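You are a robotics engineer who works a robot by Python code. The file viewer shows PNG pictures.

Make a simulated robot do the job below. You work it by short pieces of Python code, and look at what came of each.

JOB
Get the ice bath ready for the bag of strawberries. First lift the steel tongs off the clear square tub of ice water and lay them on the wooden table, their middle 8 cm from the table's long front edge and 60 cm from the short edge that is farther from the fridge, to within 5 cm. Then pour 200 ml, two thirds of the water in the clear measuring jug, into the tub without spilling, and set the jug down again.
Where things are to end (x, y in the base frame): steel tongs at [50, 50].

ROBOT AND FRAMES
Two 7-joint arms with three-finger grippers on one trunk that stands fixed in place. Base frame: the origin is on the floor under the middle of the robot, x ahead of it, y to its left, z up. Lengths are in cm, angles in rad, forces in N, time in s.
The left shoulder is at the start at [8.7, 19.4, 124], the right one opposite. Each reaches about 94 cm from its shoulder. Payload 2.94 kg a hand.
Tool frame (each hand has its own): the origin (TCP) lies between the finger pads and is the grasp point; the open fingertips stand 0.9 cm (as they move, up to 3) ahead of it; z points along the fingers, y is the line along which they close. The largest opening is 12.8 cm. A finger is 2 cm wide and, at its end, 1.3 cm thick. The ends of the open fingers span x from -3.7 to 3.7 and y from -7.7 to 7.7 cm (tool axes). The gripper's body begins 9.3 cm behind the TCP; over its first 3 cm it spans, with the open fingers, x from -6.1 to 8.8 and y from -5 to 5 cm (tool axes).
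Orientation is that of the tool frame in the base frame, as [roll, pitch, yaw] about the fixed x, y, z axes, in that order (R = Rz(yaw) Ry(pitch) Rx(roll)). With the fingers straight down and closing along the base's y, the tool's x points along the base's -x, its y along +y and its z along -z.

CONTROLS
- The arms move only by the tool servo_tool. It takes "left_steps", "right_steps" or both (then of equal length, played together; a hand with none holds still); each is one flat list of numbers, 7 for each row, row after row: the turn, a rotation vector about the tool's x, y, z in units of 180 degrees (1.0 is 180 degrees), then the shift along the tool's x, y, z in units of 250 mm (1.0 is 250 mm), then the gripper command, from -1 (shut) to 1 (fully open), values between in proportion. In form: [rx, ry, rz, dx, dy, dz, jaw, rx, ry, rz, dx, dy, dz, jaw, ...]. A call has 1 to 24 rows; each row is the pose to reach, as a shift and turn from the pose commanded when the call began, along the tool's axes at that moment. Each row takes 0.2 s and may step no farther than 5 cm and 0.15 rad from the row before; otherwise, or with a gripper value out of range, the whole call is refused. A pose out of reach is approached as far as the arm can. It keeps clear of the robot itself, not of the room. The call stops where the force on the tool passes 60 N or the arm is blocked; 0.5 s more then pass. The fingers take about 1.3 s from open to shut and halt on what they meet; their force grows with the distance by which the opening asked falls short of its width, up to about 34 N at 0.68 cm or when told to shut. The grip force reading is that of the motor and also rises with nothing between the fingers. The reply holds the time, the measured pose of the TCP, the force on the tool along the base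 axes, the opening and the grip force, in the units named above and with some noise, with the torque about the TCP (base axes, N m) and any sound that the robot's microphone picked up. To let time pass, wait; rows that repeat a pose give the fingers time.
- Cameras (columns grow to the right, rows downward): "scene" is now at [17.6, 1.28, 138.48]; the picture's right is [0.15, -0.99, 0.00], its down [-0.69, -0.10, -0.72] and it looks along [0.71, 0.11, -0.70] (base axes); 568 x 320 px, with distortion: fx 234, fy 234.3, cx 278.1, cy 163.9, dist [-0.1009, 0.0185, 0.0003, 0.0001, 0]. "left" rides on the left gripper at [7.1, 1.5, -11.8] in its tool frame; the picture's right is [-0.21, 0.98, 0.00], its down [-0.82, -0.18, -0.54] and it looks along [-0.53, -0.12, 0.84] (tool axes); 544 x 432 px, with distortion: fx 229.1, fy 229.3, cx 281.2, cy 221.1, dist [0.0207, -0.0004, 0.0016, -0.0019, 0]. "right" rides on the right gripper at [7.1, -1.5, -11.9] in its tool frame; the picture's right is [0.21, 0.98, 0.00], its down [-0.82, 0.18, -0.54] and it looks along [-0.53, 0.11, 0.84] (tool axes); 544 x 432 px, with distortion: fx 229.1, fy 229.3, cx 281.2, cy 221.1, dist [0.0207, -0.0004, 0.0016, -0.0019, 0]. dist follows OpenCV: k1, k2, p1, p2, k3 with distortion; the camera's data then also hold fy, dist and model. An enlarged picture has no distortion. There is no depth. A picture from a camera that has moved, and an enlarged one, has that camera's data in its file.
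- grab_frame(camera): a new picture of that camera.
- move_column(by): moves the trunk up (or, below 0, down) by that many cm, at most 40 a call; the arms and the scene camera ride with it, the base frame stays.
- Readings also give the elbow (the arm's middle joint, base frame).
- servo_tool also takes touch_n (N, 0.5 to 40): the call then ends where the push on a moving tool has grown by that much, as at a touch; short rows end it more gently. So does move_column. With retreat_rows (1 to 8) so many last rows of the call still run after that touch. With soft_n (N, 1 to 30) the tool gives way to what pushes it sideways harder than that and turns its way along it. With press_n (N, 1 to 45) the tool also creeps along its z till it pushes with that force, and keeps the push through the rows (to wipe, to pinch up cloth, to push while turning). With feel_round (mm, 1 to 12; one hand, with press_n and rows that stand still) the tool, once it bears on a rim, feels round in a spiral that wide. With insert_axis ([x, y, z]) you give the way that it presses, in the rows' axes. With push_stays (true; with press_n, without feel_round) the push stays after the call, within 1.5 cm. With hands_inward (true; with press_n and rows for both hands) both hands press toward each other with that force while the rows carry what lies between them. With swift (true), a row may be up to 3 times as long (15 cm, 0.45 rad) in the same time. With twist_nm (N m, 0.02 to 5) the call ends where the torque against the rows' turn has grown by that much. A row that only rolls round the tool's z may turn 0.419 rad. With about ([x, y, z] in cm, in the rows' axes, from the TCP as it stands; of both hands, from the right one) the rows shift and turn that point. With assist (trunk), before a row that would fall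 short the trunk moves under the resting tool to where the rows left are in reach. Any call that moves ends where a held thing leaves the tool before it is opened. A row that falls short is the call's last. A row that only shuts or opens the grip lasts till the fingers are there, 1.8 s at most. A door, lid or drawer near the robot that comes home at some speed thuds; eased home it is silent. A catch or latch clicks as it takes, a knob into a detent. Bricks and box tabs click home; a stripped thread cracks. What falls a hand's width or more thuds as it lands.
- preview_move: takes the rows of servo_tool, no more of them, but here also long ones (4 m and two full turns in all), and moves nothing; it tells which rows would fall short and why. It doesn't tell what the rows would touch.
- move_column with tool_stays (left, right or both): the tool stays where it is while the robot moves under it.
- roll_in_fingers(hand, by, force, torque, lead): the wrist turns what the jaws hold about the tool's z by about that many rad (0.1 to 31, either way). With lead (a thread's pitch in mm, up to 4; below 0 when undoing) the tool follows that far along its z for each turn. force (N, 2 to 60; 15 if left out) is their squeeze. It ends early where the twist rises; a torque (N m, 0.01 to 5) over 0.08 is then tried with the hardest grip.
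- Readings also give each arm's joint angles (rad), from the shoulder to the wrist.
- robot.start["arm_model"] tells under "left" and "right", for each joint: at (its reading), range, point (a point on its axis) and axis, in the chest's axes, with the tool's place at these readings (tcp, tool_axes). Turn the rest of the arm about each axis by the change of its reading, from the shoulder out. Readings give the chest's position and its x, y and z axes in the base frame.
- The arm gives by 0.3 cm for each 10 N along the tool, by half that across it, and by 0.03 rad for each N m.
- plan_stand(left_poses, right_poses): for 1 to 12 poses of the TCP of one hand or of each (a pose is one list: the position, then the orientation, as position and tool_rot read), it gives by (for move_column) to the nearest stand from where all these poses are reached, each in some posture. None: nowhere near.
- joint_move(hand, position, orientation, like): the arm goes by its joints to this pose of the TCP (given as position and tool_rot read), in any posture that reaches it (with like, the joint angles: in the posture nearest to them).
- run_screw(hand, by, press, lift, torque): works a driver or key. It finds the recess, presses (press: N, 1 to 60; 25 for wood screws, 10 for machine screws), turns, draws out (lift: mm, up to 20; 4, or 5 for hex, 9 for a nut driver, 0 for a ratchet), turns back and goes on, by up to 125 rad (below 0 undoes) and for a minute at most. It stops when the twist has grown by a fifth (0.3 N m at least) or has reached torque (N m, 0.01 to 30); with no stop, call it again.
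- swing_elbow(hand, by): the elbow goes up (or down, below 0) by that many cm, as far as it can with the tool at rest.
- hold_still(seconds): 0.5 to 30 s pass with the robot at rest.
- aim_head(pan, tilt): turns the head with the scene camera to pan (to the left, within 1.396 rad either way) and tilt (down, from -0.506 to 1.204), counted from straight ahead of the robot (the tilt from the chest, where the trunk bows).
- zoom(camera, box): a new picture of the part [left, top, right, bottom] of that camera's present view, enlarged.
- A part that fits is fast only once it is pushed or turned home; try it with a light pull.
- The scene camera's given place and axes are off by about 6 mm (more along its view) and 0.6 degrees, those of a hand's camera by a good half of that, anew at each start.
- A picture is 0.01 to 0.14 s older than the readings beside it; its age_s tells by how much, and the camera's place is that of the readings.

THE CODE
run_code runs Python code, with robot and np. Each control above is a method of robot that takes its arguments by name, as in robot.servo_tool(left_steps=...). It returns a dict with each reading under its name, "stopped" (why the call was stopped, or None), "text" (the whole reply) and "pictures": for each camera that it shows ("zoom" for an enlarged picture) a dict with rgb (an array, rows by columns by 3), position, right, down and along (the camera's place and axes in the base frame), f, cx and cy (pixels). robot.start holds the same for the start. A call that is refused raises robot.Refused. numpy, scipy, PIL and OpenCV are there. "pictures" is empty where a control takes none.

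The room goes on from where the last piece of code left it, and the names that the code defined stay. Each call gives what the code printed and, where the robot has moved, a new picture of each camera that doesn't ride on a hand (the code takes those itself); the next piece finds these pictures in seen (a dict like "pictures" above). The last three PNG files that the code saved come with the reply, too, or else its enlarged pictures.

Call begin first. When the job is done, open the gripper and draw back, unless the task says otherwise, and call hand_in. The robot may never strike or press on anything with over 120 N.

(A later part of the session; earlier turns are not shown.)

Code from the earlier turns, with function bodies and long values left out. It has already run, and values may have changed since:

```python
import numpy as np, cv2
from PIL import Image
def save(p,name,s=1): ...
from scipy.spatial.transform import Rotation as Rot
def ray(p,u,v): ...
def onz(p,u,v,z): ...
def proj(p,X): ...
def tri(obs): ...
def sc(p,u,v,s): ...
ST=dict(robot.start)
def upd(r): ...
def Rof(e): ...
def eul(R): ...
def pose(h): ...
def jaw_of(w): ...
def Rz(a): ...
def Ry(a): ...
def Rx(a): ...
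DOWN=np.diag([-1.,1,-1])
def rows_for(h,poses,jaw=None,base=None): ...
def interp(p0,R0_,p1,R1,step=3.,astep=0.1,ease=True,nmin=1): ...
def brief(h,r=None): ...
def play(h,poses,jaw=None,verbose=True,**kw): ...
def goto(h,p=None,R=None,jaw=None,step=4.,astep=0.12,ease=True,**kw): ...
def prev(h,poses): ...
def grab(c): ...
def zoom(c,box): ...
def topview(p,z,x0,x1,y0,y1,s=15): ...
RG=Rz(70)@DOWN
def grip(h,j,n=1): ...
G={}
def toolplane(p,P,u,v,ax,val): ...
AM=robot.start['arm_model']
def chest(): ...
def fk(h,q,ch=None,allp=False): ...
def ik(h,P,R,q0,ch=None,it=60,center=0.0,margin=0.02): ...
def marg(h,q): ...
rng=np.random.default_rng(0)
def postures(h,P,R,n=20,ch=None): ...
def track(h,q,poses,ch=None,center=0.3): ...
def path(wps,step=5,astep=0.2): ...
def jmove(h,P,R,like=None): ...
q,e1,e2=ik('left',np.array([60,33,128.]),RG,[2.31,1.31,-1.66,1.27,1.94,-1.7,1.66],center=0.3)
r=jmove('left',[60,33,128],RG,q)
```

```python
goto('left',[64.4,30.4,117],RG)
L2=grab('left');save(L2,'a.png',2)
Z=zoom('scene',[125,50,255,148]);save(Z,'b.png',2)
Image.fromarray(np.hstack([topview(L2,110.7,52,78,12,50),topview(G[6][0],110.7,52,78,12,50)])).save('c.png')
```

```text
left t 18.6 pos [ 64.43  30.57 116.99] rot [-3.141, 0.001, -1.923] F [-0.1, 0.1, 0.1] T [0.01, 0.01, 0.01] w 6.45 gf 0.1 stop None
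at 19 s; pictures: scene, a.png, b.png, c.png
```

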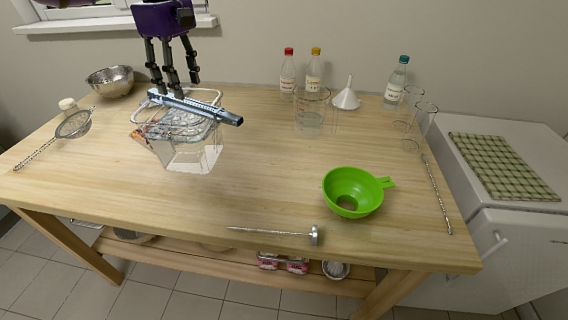

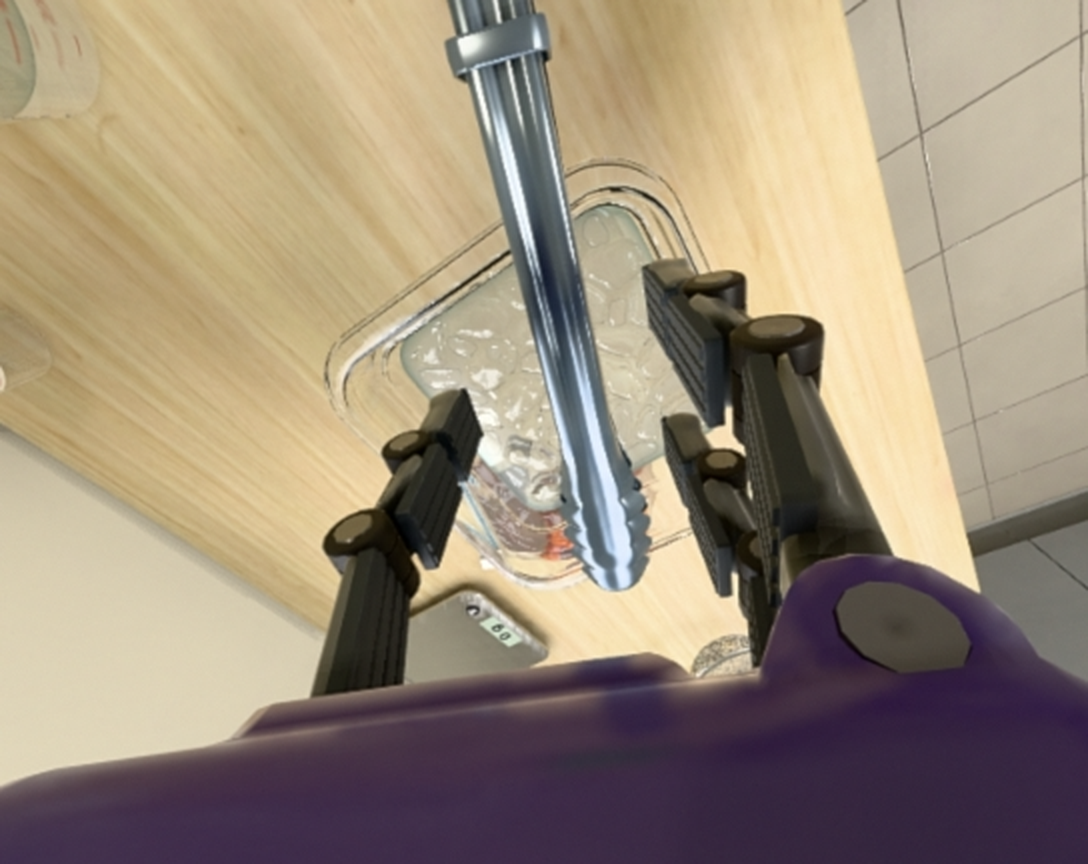

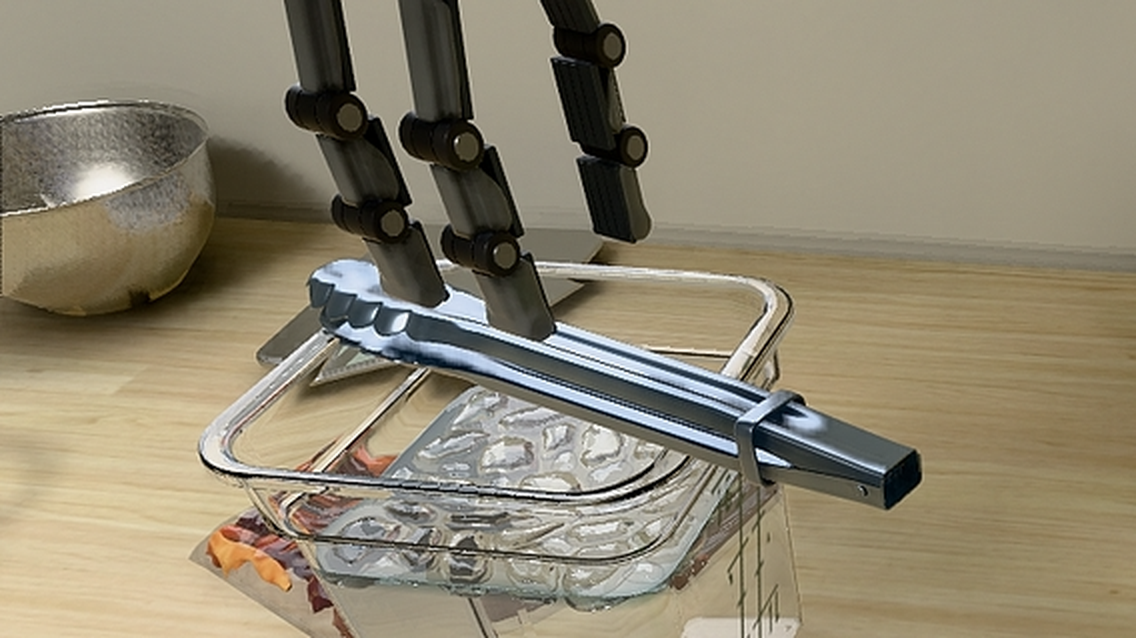

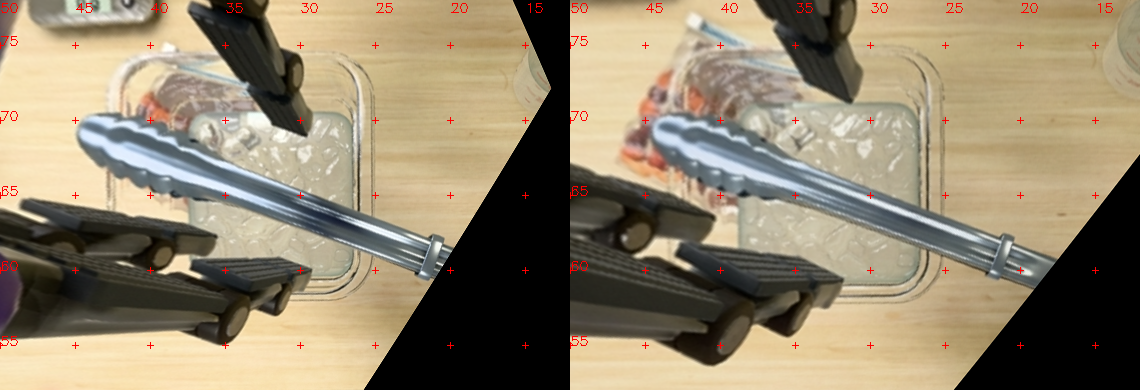

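```python
RG=Rz(70.5)@DOWN
F0=upd(robot.hold_still(seconds=1));brief('left')
goto('left',[64.15,30.5,115],RG,jaw=jaw_of(5.5))
goto('left',[64.15,30.5,111.2],RG,step=1.5,touch_n=5)
L3=grab('left');save(L3,'a.png',2)
Z=zoom('scene',[125,60,255,148]);save(Z,'b.png',2)
```

```text
left t 19.6 pos [ 64.41  30.58 117.01] rot [-3.141, 0.001, -1.923] F [-0.2, 0.8, 0.2] T [-0.01, -0.02, 0.01] w 6.45 gf 0.0 stop None
left t 20.4 pos [ 64.28  30.42 114.99] rot [-3.141, 0.001, -1.903] F [0.8, -0.1, 0.0] T [0.02, 0.05, 0.03] w 5.43 gf 0.1 stop None
left t 22.3 pos [ 64.08  30.45 111.2 ] rot [-3.14, 0.002, -1.912] F [0.5, -0.1, 0.5] T [-0.01, 0.02, 0.02] w 5.43 gf 0.1 stop None
at 22 s; pictures: scene, a.png, b.png
```

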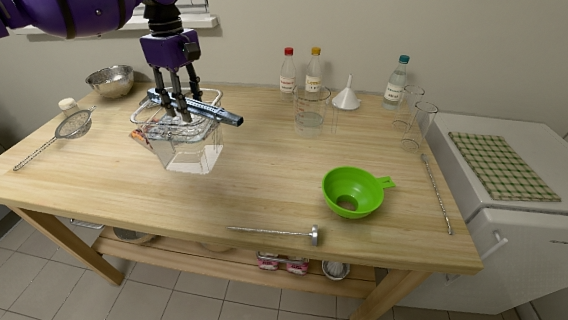

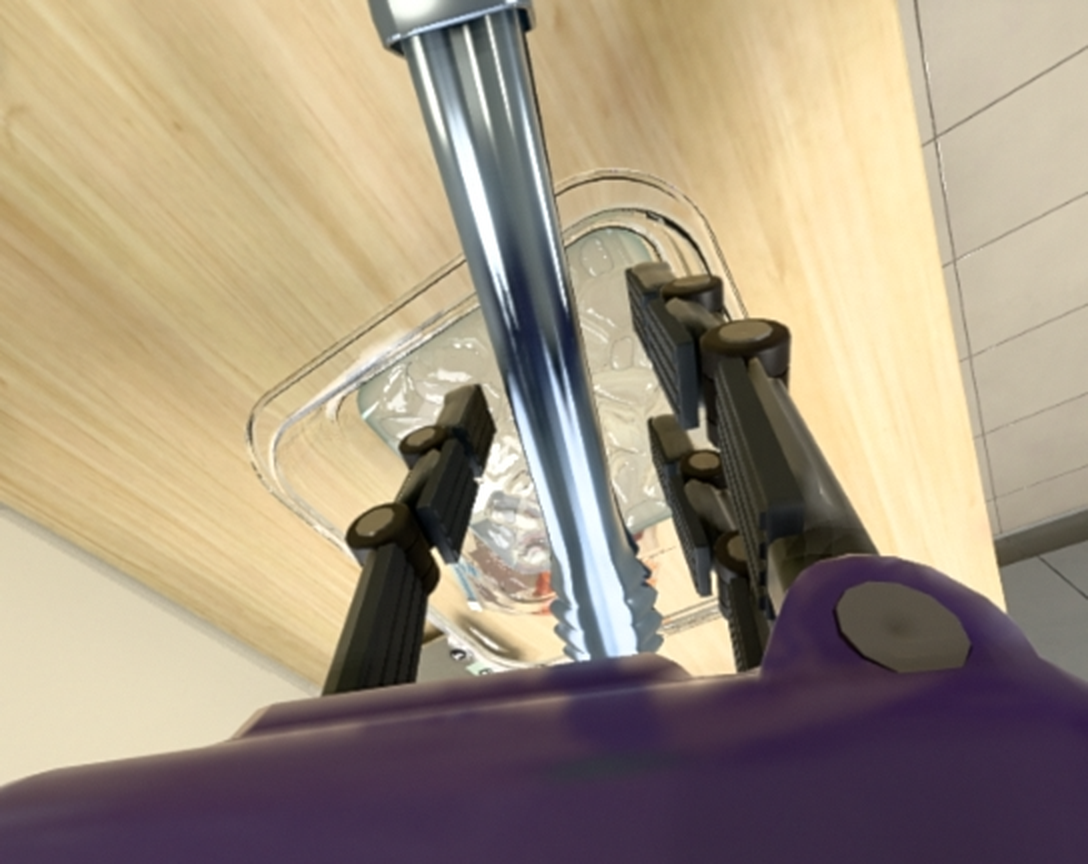

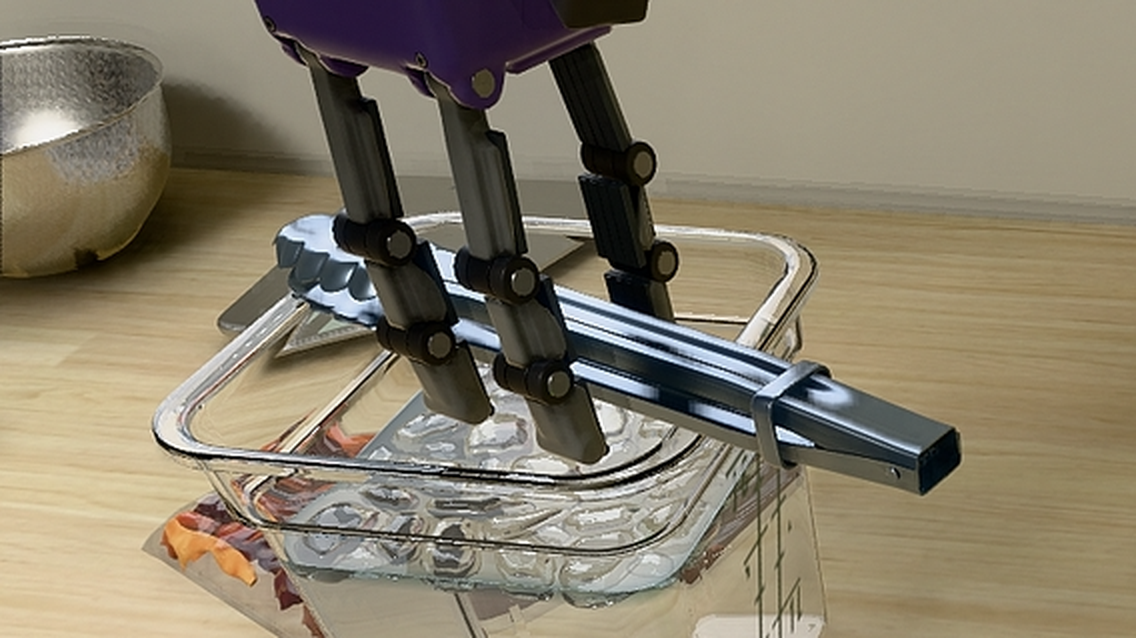

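```python
P=pose('left')
for zz in (0.7,1.5):
    print([toolplane(L3,P,(u+.5)/2-.5,(v+.5)/2-.5,2,zz) for u,v in [(402,45),(526,30),(470,270),(569,255),(510,410),(594,400)]])
```

```text
[array([ 9.34, -1.43,  0.7 ]), array([9.03, 1.13, 0.7 ]), array([ 4.84, -1.52,  0.7 ]), array([4.65, 1.08, 0.7 ]), array([ 0.62, -1.66,  0.7 ]), array([0.4 , 0.95, 0.7 ])]
[array([ 9.5 , -1.61,  1.5 ]), array([9.16, 1.11, 1.5 ]), array([ 4.71, -1.71,  1.5 ]), array([4.5 , 1.06, 1.5 ]), array([ 0.22, -1.85,  1.5 ]), array([-0.02,  0.93,  1.5 ])]
at 22 s; pictures: none, as the robot has not moved
```

```python
P=pose('left')
RG=P[1]@Rz(1.3)
goto('left',P[0]+P[1]@np.array([0,-0.35,0]),RG)
for w in (3.6,2.8): grip('left',jaw_of(w))
grip('left',jaw_of(1.8),3)
L4=grab('left');save(L4,'a.png',1.5)
Z=zoom('scene',[125,60,255,148]);save(Z,'b.png',2)
```

```text
left t 22.9 pos [ 64.45  30.3  111.2 ] rot [3.141, 0.002, -1.935] F [0.0, -0.6, 0.3] T [0.02, 0.0, -0.02] w 5.43 gf 0.0 stop None
left t 23.7 pos [ 64.48  30.4  111.17] rot [3.141, 0.002, -1.935] F [-0.4, 0.8, -0.2] T [-0.02, 0.02, 0.01] w 3.54 gf 0.4 stop None
left t 24.5 pos [ 64.49  30.38 111.18] rot [3.141, 0.002, -1.935] F [0.3, 0.3, 0.4] T [-0.01, 0.0, 0.04] w 2.75 gf 0.1 stop None
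left t 25.7 pos [ 64.48  30.4  111.17] rot [3.141, 0.002, -1.935] F [-0.7, 0.4, 0.4] T [-0.04, 0.01, -0.01] w 2.56 gf 32.6 stop None
at 26 s; pictures: scene, a.png, b.png
```

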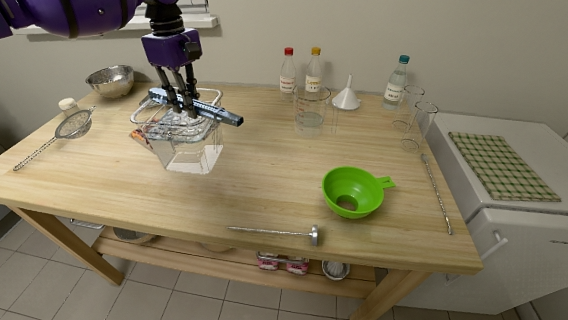

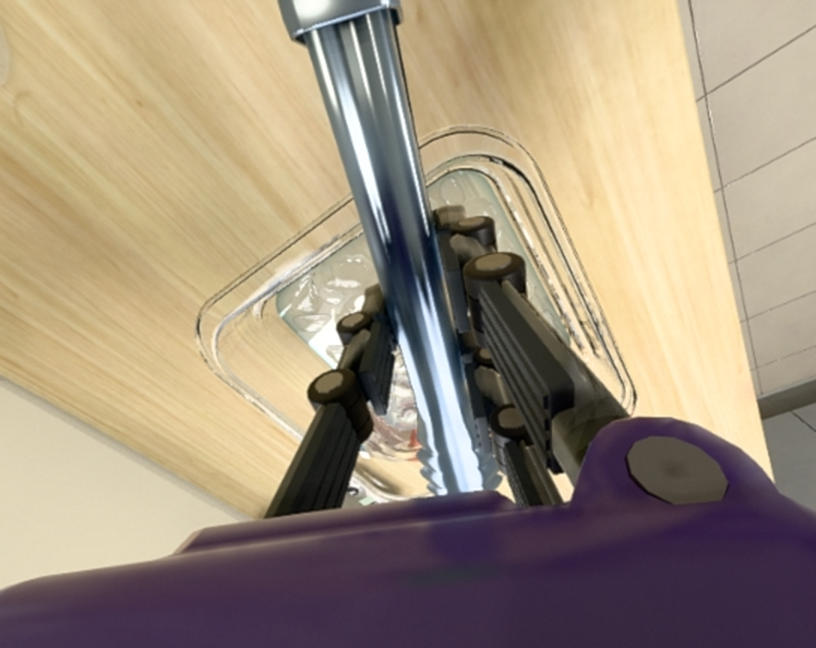

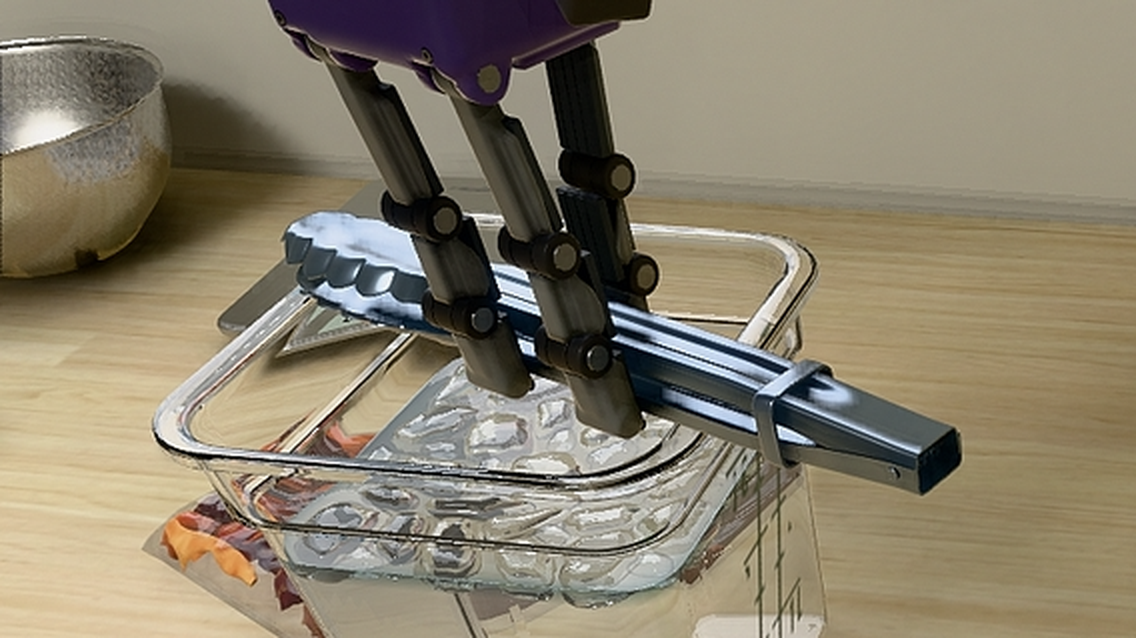

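```python
P=pose('left')
goto('left',P[0]+[0,0,7],P[1],step=2)
upd(robot.hold_still(seconds=1));brief('left')
Z=zoom('scene',[115,40,265,148]);save(Z,'b.png',2)
RP=Rz(88.5)@DOWN
if abs(ST['left_grip_width']-2.56)<0.3:
    goto('left',[49.8,50,118],RP,step=3)
    r=upd(robot.aim_head(pan=0.7,tilt=0.75))
    S1=grab('scene');save(S1,'a.png',2)
    L5=grab('left');save(L5,'c.png',1.5)
```

```text
left t 27.4 pos [ 64.36  30.39 118.29] rot [3.141, 0.002, -1.935] F [0.3, 0.2, -1.4] T [0.03, -0.02, 0.01] w 2.56 gf 34.0 stop None
left t 28.4 pos [ 64.36  30.4  118.25] rot [3.141, 0.002, -1.935] F [0.7, 0.4, -1.0] T [0.01, 0.01, -0.01] w 2.56 gf 33.8 stop None
left t 31.4 pos [ 49.85  50.03 117.91] rot [-3.139, -0.003, -1.6] F [0.6, 0.9, -1.1] T [0.05, 0.02, 0.02] w 2.56 gf 34.0 stop None
at 33 s; pictures: scene, b.png, a.png, c.png
```

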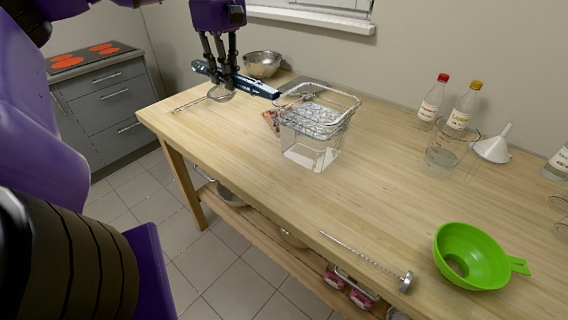

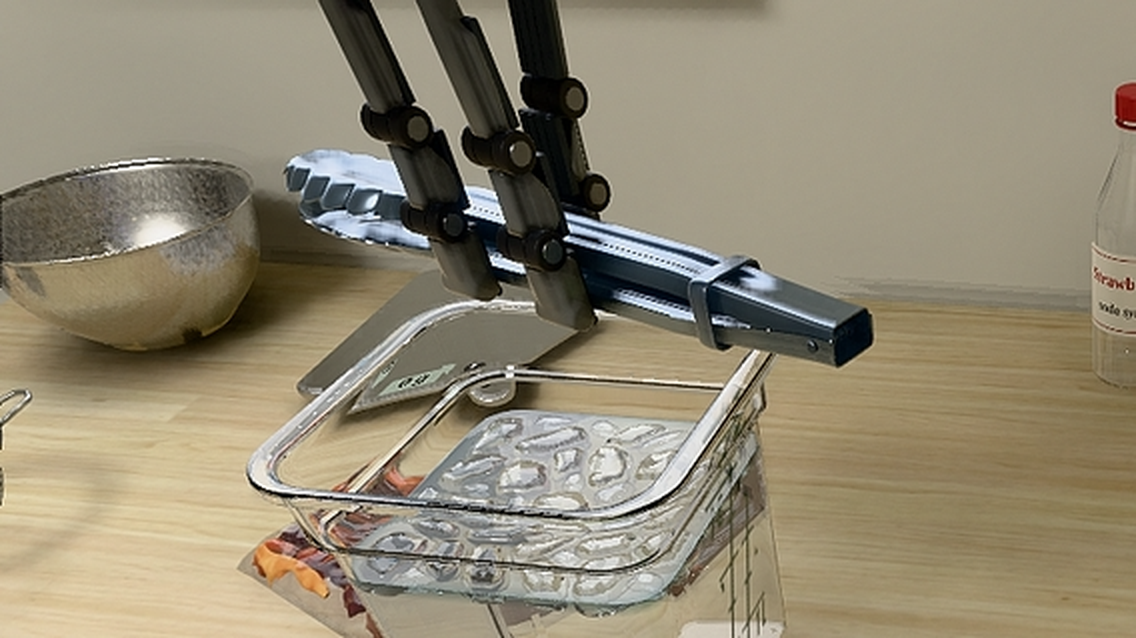

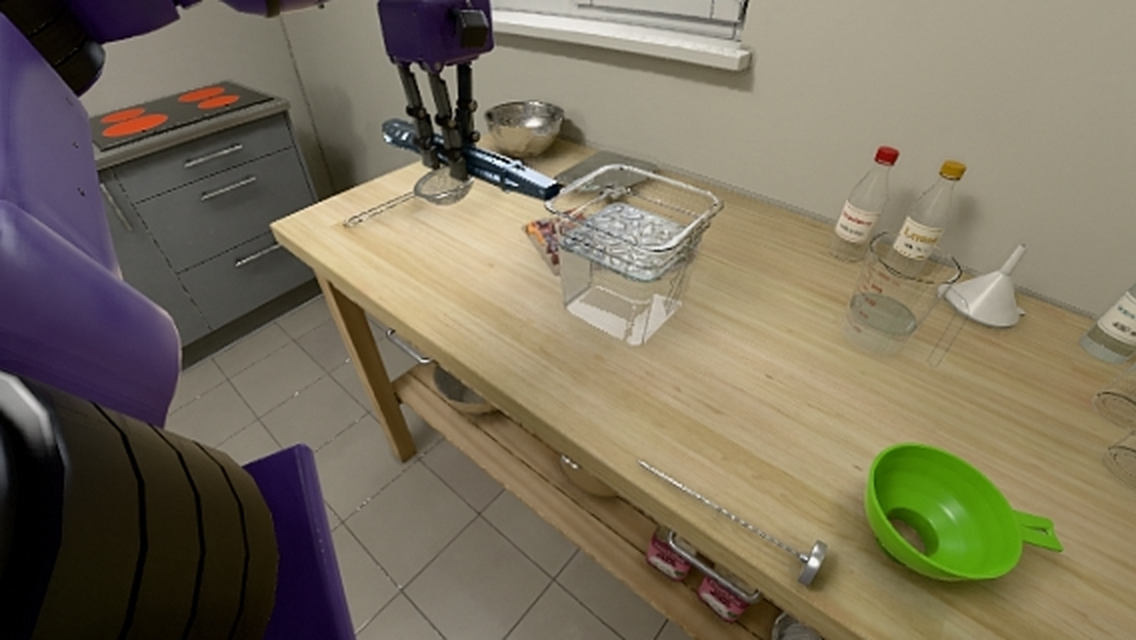

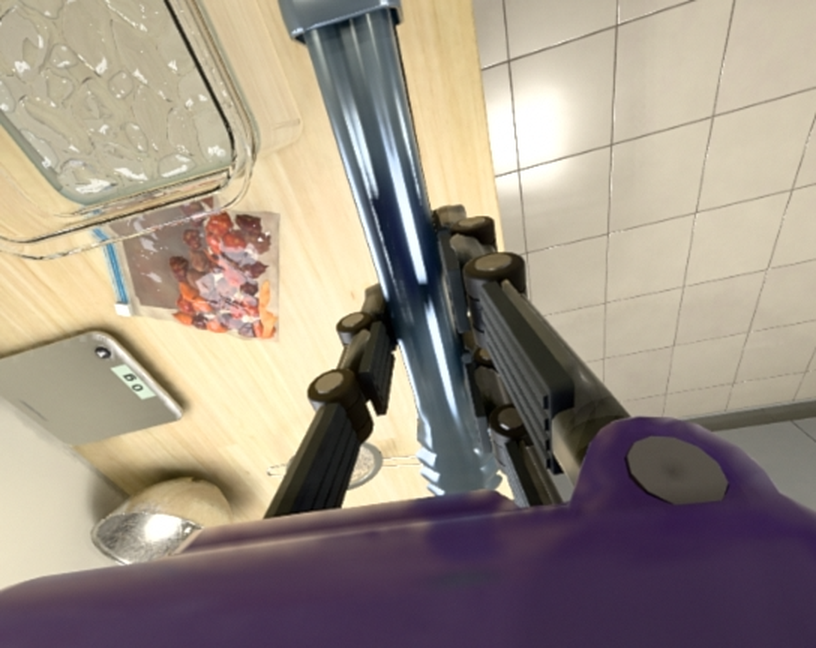

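```python
print('corner L',onz(*sc(S1,271,224,2),89),'edge',onz(*sc(L5,476,30,1.5),89),onz(*sc(L5,494,200,1.5),89))
goto('left',[49.8,50,104],RP,step=3,touch_n=8)
goto('left',[49.8,50,95],RP,step=2,touch_n=6)
Z=zoom('scene',[160,40,370,190]);save(Z,'b.png',2)
```

```text
corner L [ 42.15 108.5   89.  ] edge [42.   38.53 89.  ] [42.34 53.21 89.  ]
left t 38.6 pos [ 49.81  50.17 104.22] rot [-3.141, -0.003, -1.6] F [0.0, -0.2, -0.8] T [0.01, 0.0, -0.02] w 2.56 gf 33.3 stop None
left t 42.7 pos [49.95 49.73 95.  ] rot [3.135, 0.004, -1.591] F [0.0, -0.5, -2.0] T [0.01, -0.02, 0.0] w 2.56 gf 33.0 stop None
at 43 s; pictures: scene, b.png
```

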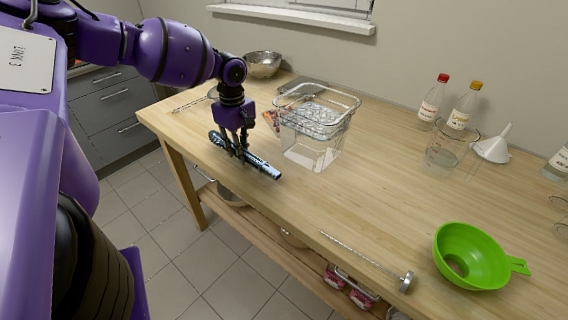

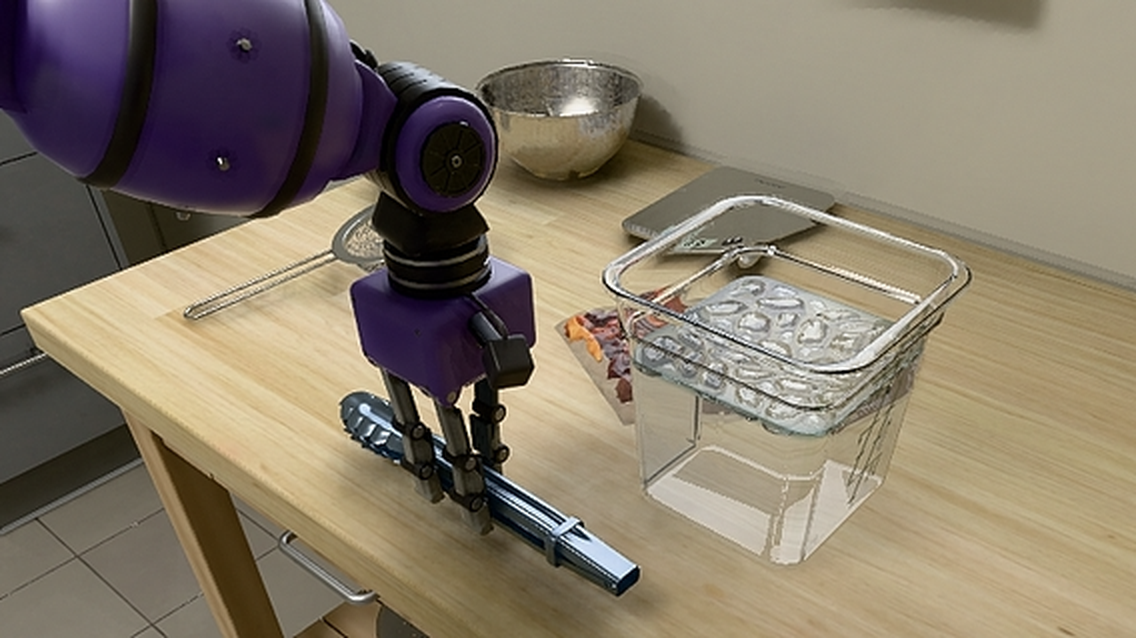

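```python
goto('left',[50,49.8,91.3],RP,step=0.3,ease=False,touch_n=3)
upd(robot.hold_still(seconds=1));brief('left')
Z=zoom('scene',[200,110,300,190]);save(Z,'b.png',2)
```

```text
!! time_s: 45.0
left_position: [49.81, 49.99, 92.96]
left_tool_rot: [-3.135, 0.003, -1.592]
left_ft_force: [0.7, -0.5, -1.6]
left_torque: [0.0, 0.0, 0.01]
left_grip_width: 2.56
left_gripper_force: 33.0
left_joint angles: [1.876, 1.763, -1.916, 1.672, 1.805, -1.045, 1.759]
left_elbow: [20.23, 52.83, 132.84]
right_position: [33.78, -1.99, 140.25]
right_tool_rot: [3.138, 0.0, -3.142]
right_ft_force: [-1.0, 0.0, 0.1]
right_torque: [0.02, 0.02, 0.03]
right_grip_width: 12.81
right_gripper_force: 0.0
right_joint angles: [2.519, 0.986, -0.929, 1.815, -0.759, 2.011, -1.428]
right_elbow: [35.87, -31.26, 147.46]
left joints allow a turn about the tool's z of: [4.712, -1.222]
trunk travel left (down, up): [-45.0, 9.7]
chest position: [4.35, -0.05, 124.29]
chest axes: [[0.9114, 0.0, -0.4115], [0.0, 1.0, 0.0], [0.4115, 0.0, 0.9114]]
head pan, tilt: [0.698, 0.75]
stopped in row 9 (left hand): the force on the tool changed by as much as was asked; the commanded pose now lies on the row's line, as far along as the tool got
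left t 45.0 pos [49.81 49.99 92.96] rot [-3.135, 0.003, -1.592] F [0.7, -0.5, -1.6] T [0.0, 0.0, 0.01] w 2.56 gf 33.0 stop stopped in row 9 (left hand): the force on the tool changed by as much as was asked; the commanded pose now lies on the row's line, as far along as the tool got
left t 46.0 pos [49.89 49.86 92.9 ] rot [-3.135, 0.001, -1.592] F [-0.5, 0.8, -0.9] T [0.01, 0.01, 0.0] w 2.56 gf 33.9 stop None
at 46 s; pictures: scene, b.png
```

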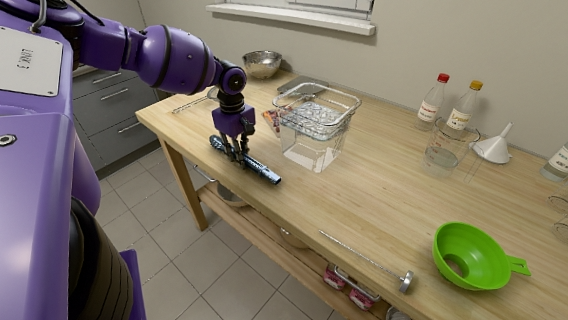

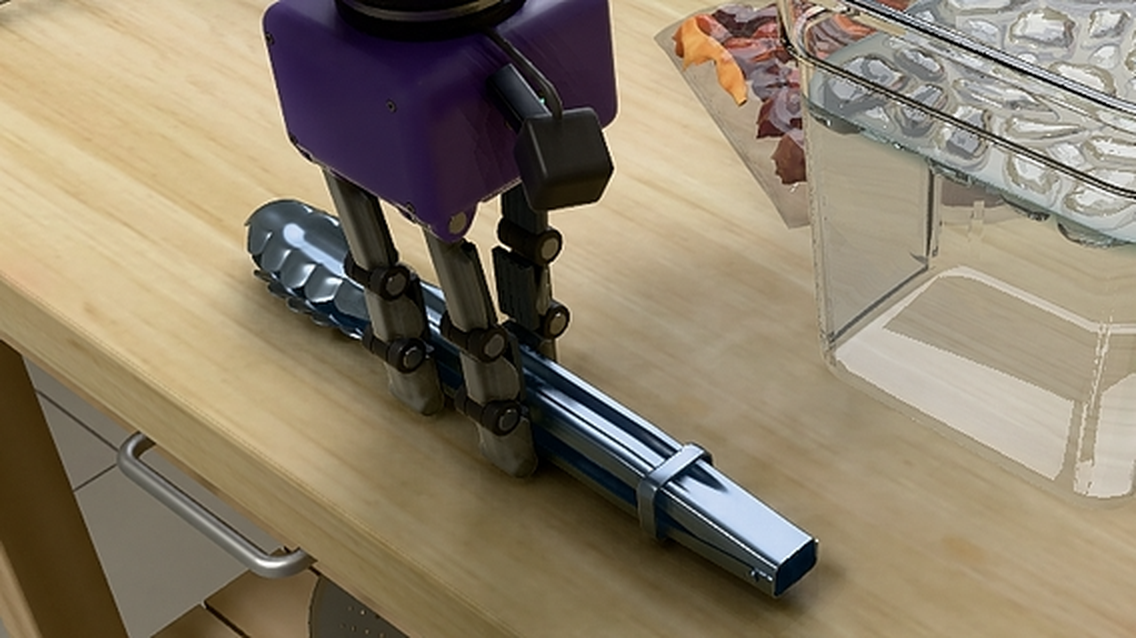

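```python
r=goto('left',[49.9,49.9,91.8],RP,step=0.12,ease=False,touch_n=5)
upd(robot.hold_still(seconds=1));brief('left')
L6=grab('left');save(L6,'a.png',1.5)
```

```text
!! time_s: 47.2
left_position: [49.89, 49.86, 92.89]
left_tool_rot: [-3.14, -0.001, -1.599]
left_ft_force: [0.1, 0.1, -0.1]
left_torque: [-0.01, 0.0, 0.02]
left_grip_width: 2.56
left_gripper_force: 32.9
left_joint angles: [1.873, 1.759, -1.915, 1.669, 1.808, -1.047, 1.752]
left_elbow: [20.21, 52.97, 132.82]
right_position: [33.77, -2.0, 140.25]
right_tool_rot: [3.138, 0.002, -3.142]
right_ft_force: [-0.4, 1.2, 0.5]
right_torque: [0.01, 0.01, 0.01]
right_grip_width: 12.81
right_gripper_force: 0.1
right_joint angles: [2.519, 0.986, -0.929, 1.815, -0.759, 2.011, -1.428]
right_elbow: [35.87, -31.26, 147.46]
left joints allow a turn about the tool's z of: [4.712, -1.222]
trunk travel left (down, up): [-45.0, 9.7]
chest position: [4.33, -0.05, 124.29]
chest axes: [[0.9115, 0.0, -0.4114], [0.0, 1.0, 0.0], [0.4114, 0.0, 0.9115]]
head pan, tilt: [0.698, 0.75]
stopped in row 3 (left hand): the force on the tool changed by as much as was asked; the commanded pose now lies on the row's line, as far along as the tool got
left t 47.2 pos [49.89 49.86 92.89] rot [-3.14, -0.001, -1.599] F [0.1, 0.1, -0.1] T [-0.01, 0.0, 0.02] w 2.56 gf 32.9 stop stopped in row 3 (left hand): the force on the tool changed by as much as was asked; the commanded pose now lies on the row's line, as far along as the tool got
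left t 48.2 pos [49.89 49.86 92.89] rot [-3.14, -0.001, -1.599] F [0.1, -0.3, 0.3] T [-0.02, 0.04, -0.01] w 2.56 gf 33.0 stop None
at 48 s; pictures: scene, a.png
```

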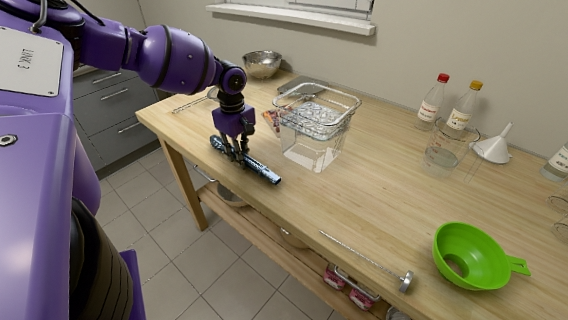

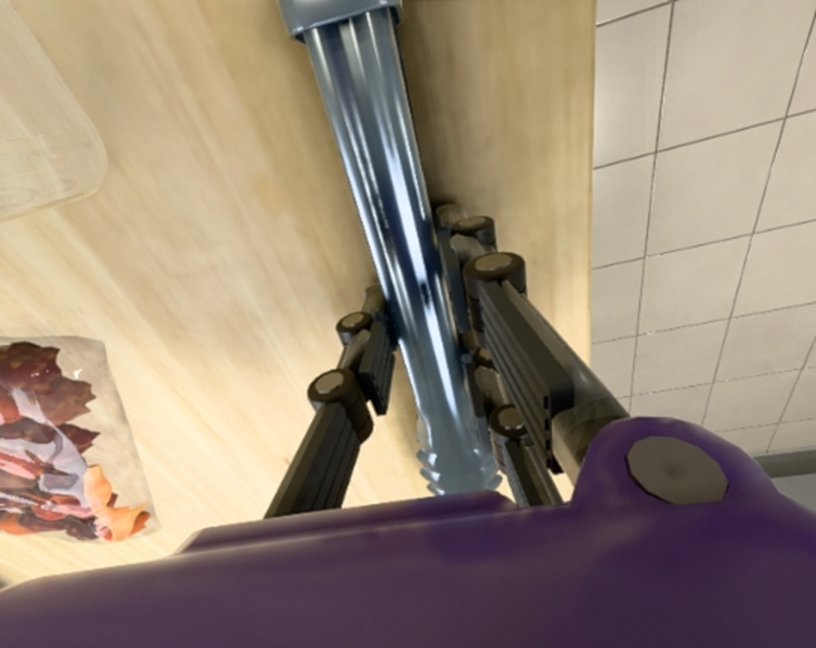

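```python
grip('left',jaw_of(3.0),2);grip('left',jaw_of(5.5),2)
goto('left',[49.8,50,118],RP,step=3)
L7=grab('left');save(L7,'a.png',1.5)
Z=zoom('scene',[180,100,320,200]);save(Z,'b.png',2)
Image.fromarray(np.hstack([topview(L7,91,38,62,30,70),topview(Z,91,38,62,30,70)])).save('c.png')
```

```text
left t 49.3 pos [49.9  49.96 92.82] rot [-3.14, -0.001, -1.597] F [0.0, 0.2, 0.8] T [-0.01, 0.02, -0.01] w 2.91 gf 0.2 stop None
left t 50.3 pos [49.82 49.88 92.92] rot [-3.14, -0.001, -1.599] F [-0.6, 0.0, 0.6] T [0.01, 0.0, -0.02] w 5.54 gf 0.1 stop None
left t 53.3 pos [ 49.98  49.91 118.02] rot [-3.14, -0.001, -1.597] F [-0.4, 0.0, 0.0] T [-0.03, -0.03, -0.01] w 5.57 gf 0.0 stop None
at 53 s; pictures: scene, a.png, b.png, c.png
```

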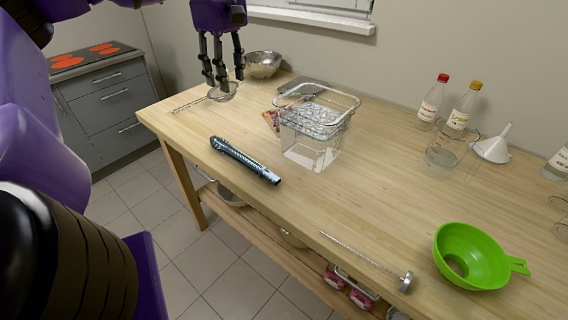

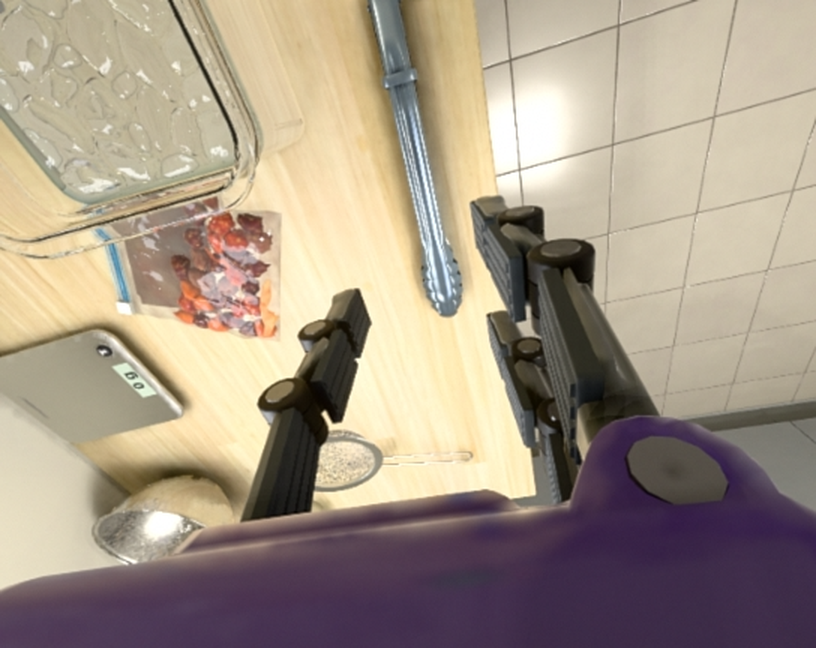

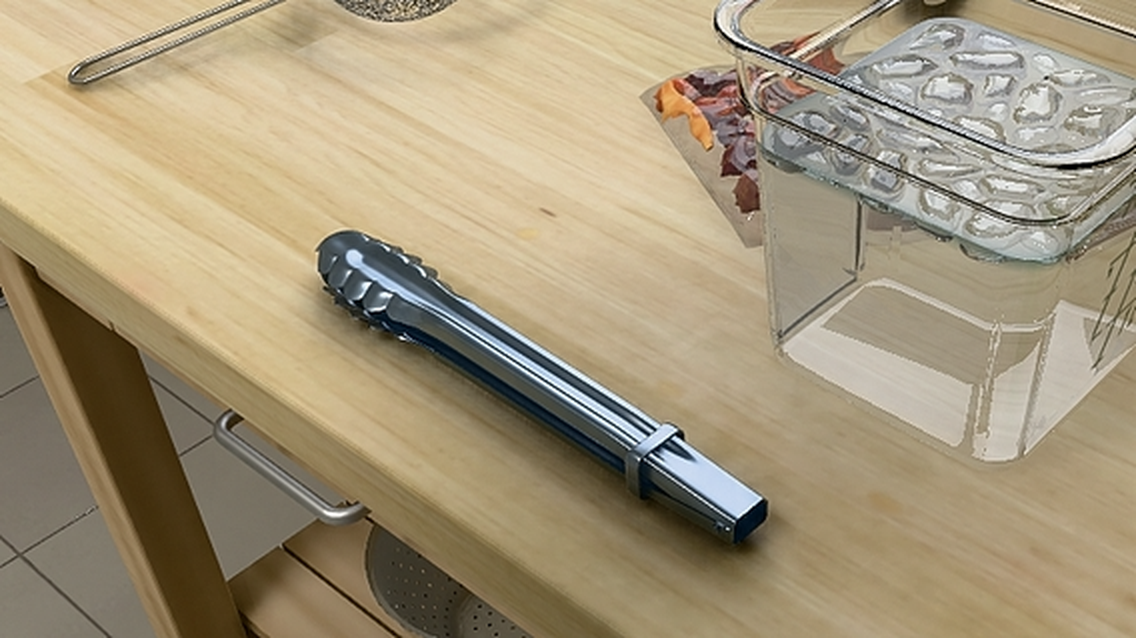

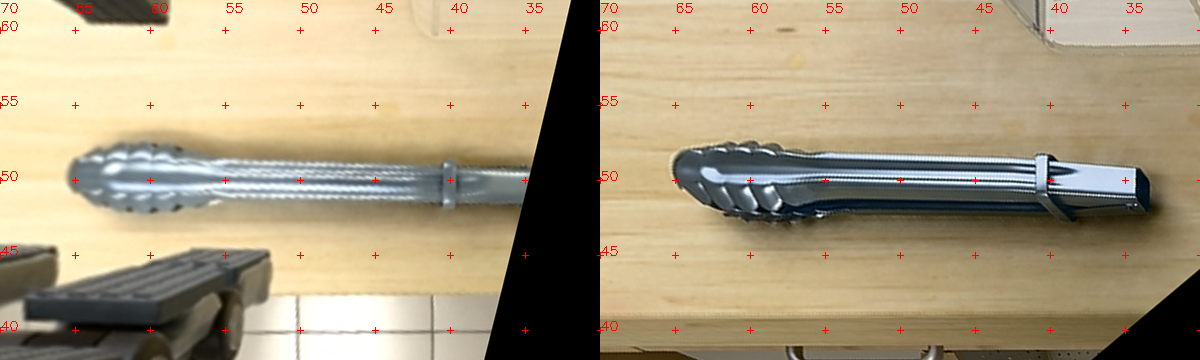

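```python
upd(robot.aim_head(pan=0.0,tilt=0.6))
S2=grab('scene');c=proj(S2,[86,-1,97])[0];print(c)
ZS2=zoom('scene',[c[0]-50,c[1]-30,c[0]+50,c[1]+30]);save(ZS2,'a.png',2)
goto('left',[52,42,126],Rz(40)@DOWN,jaw=1)
Rv=Rz(0)@DOWN
prev('left',[(np.array([70,18,126.]),Rz(-20)@DOWN),(np.array([80,5,124.]),Rz(-20)@DOWN)])
```

```text
[281.17 155.73]
left t 57.3 pos [ 51.86  42.07 125.84] rot [3.134, 0.001, -2.445] F [-0.3, -0.2, -0.2] T [-0.03, 0.03, 0.01] w 12.79 gf 0.1 stop None
left hand would fall short: row 2 (row 2: the arm is stretched; short by 8.1 cm and 0.0 rad; no clear posture reaches the last pose from here; it does with the tool turned by [-0.175, -0.489, 0.0] rad about the base axes; with assist the robot looks for a place from which the rows are in reach)
at 57 s; pictures: scene, a.png
```

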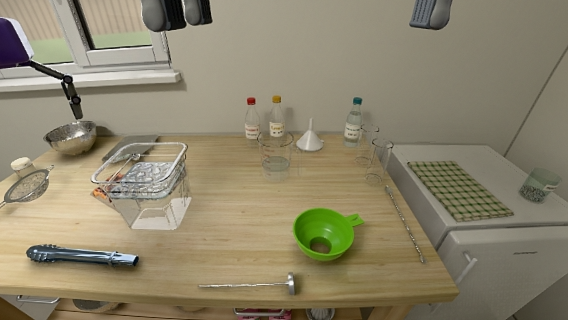

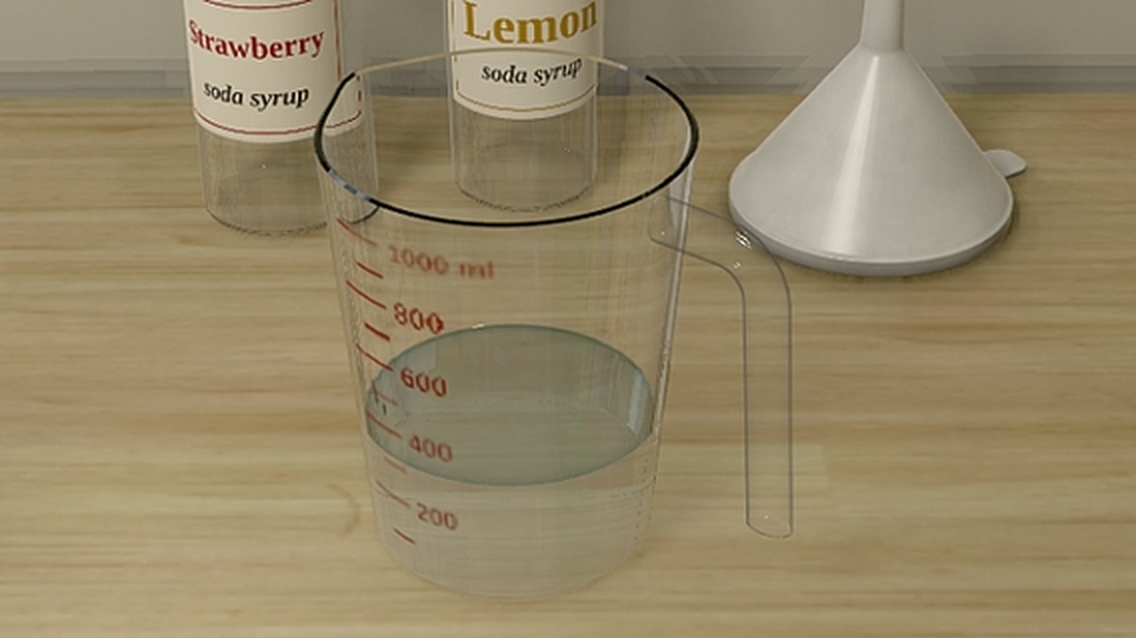

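```python
goto('left',[68,20,126],Rz(-25)@DOWN)
L8=grab('left');save(L8,'a.png',1.5)
def zoomat(cam,X,half,asp=None):
    p=grab(cam);c=proj(p,X)[0];H,W=p['rgb'].shape[:2]
    hw=half*p['f']/abs((np.array(X)-p['position'])@p['along']);hh=hw*H/W
    return zoom(cam,[max(0,c[0]-hw),max(0,c[1]-hh),min(W,c[0]+hw),min(H,c[1]+hh)])
ZL8=zoomat('left',[85,-1,97],14);save(ZL8,'b.png',2)
ZR0=zoomat('right',[85,-1,97],15);save(ZR0,'c.png',2)
```

```text
left t 60.8 pos [ 68.07  20.1  126.15] rot [3.139, 0.006, 2.705] F [0.6, -0.6, 0.0] T [0.0, -0.02, 0.0] w 12.79 gf 0.1 stop None
at 61 s; pictures: scene, a.png, b.png, c.png
```

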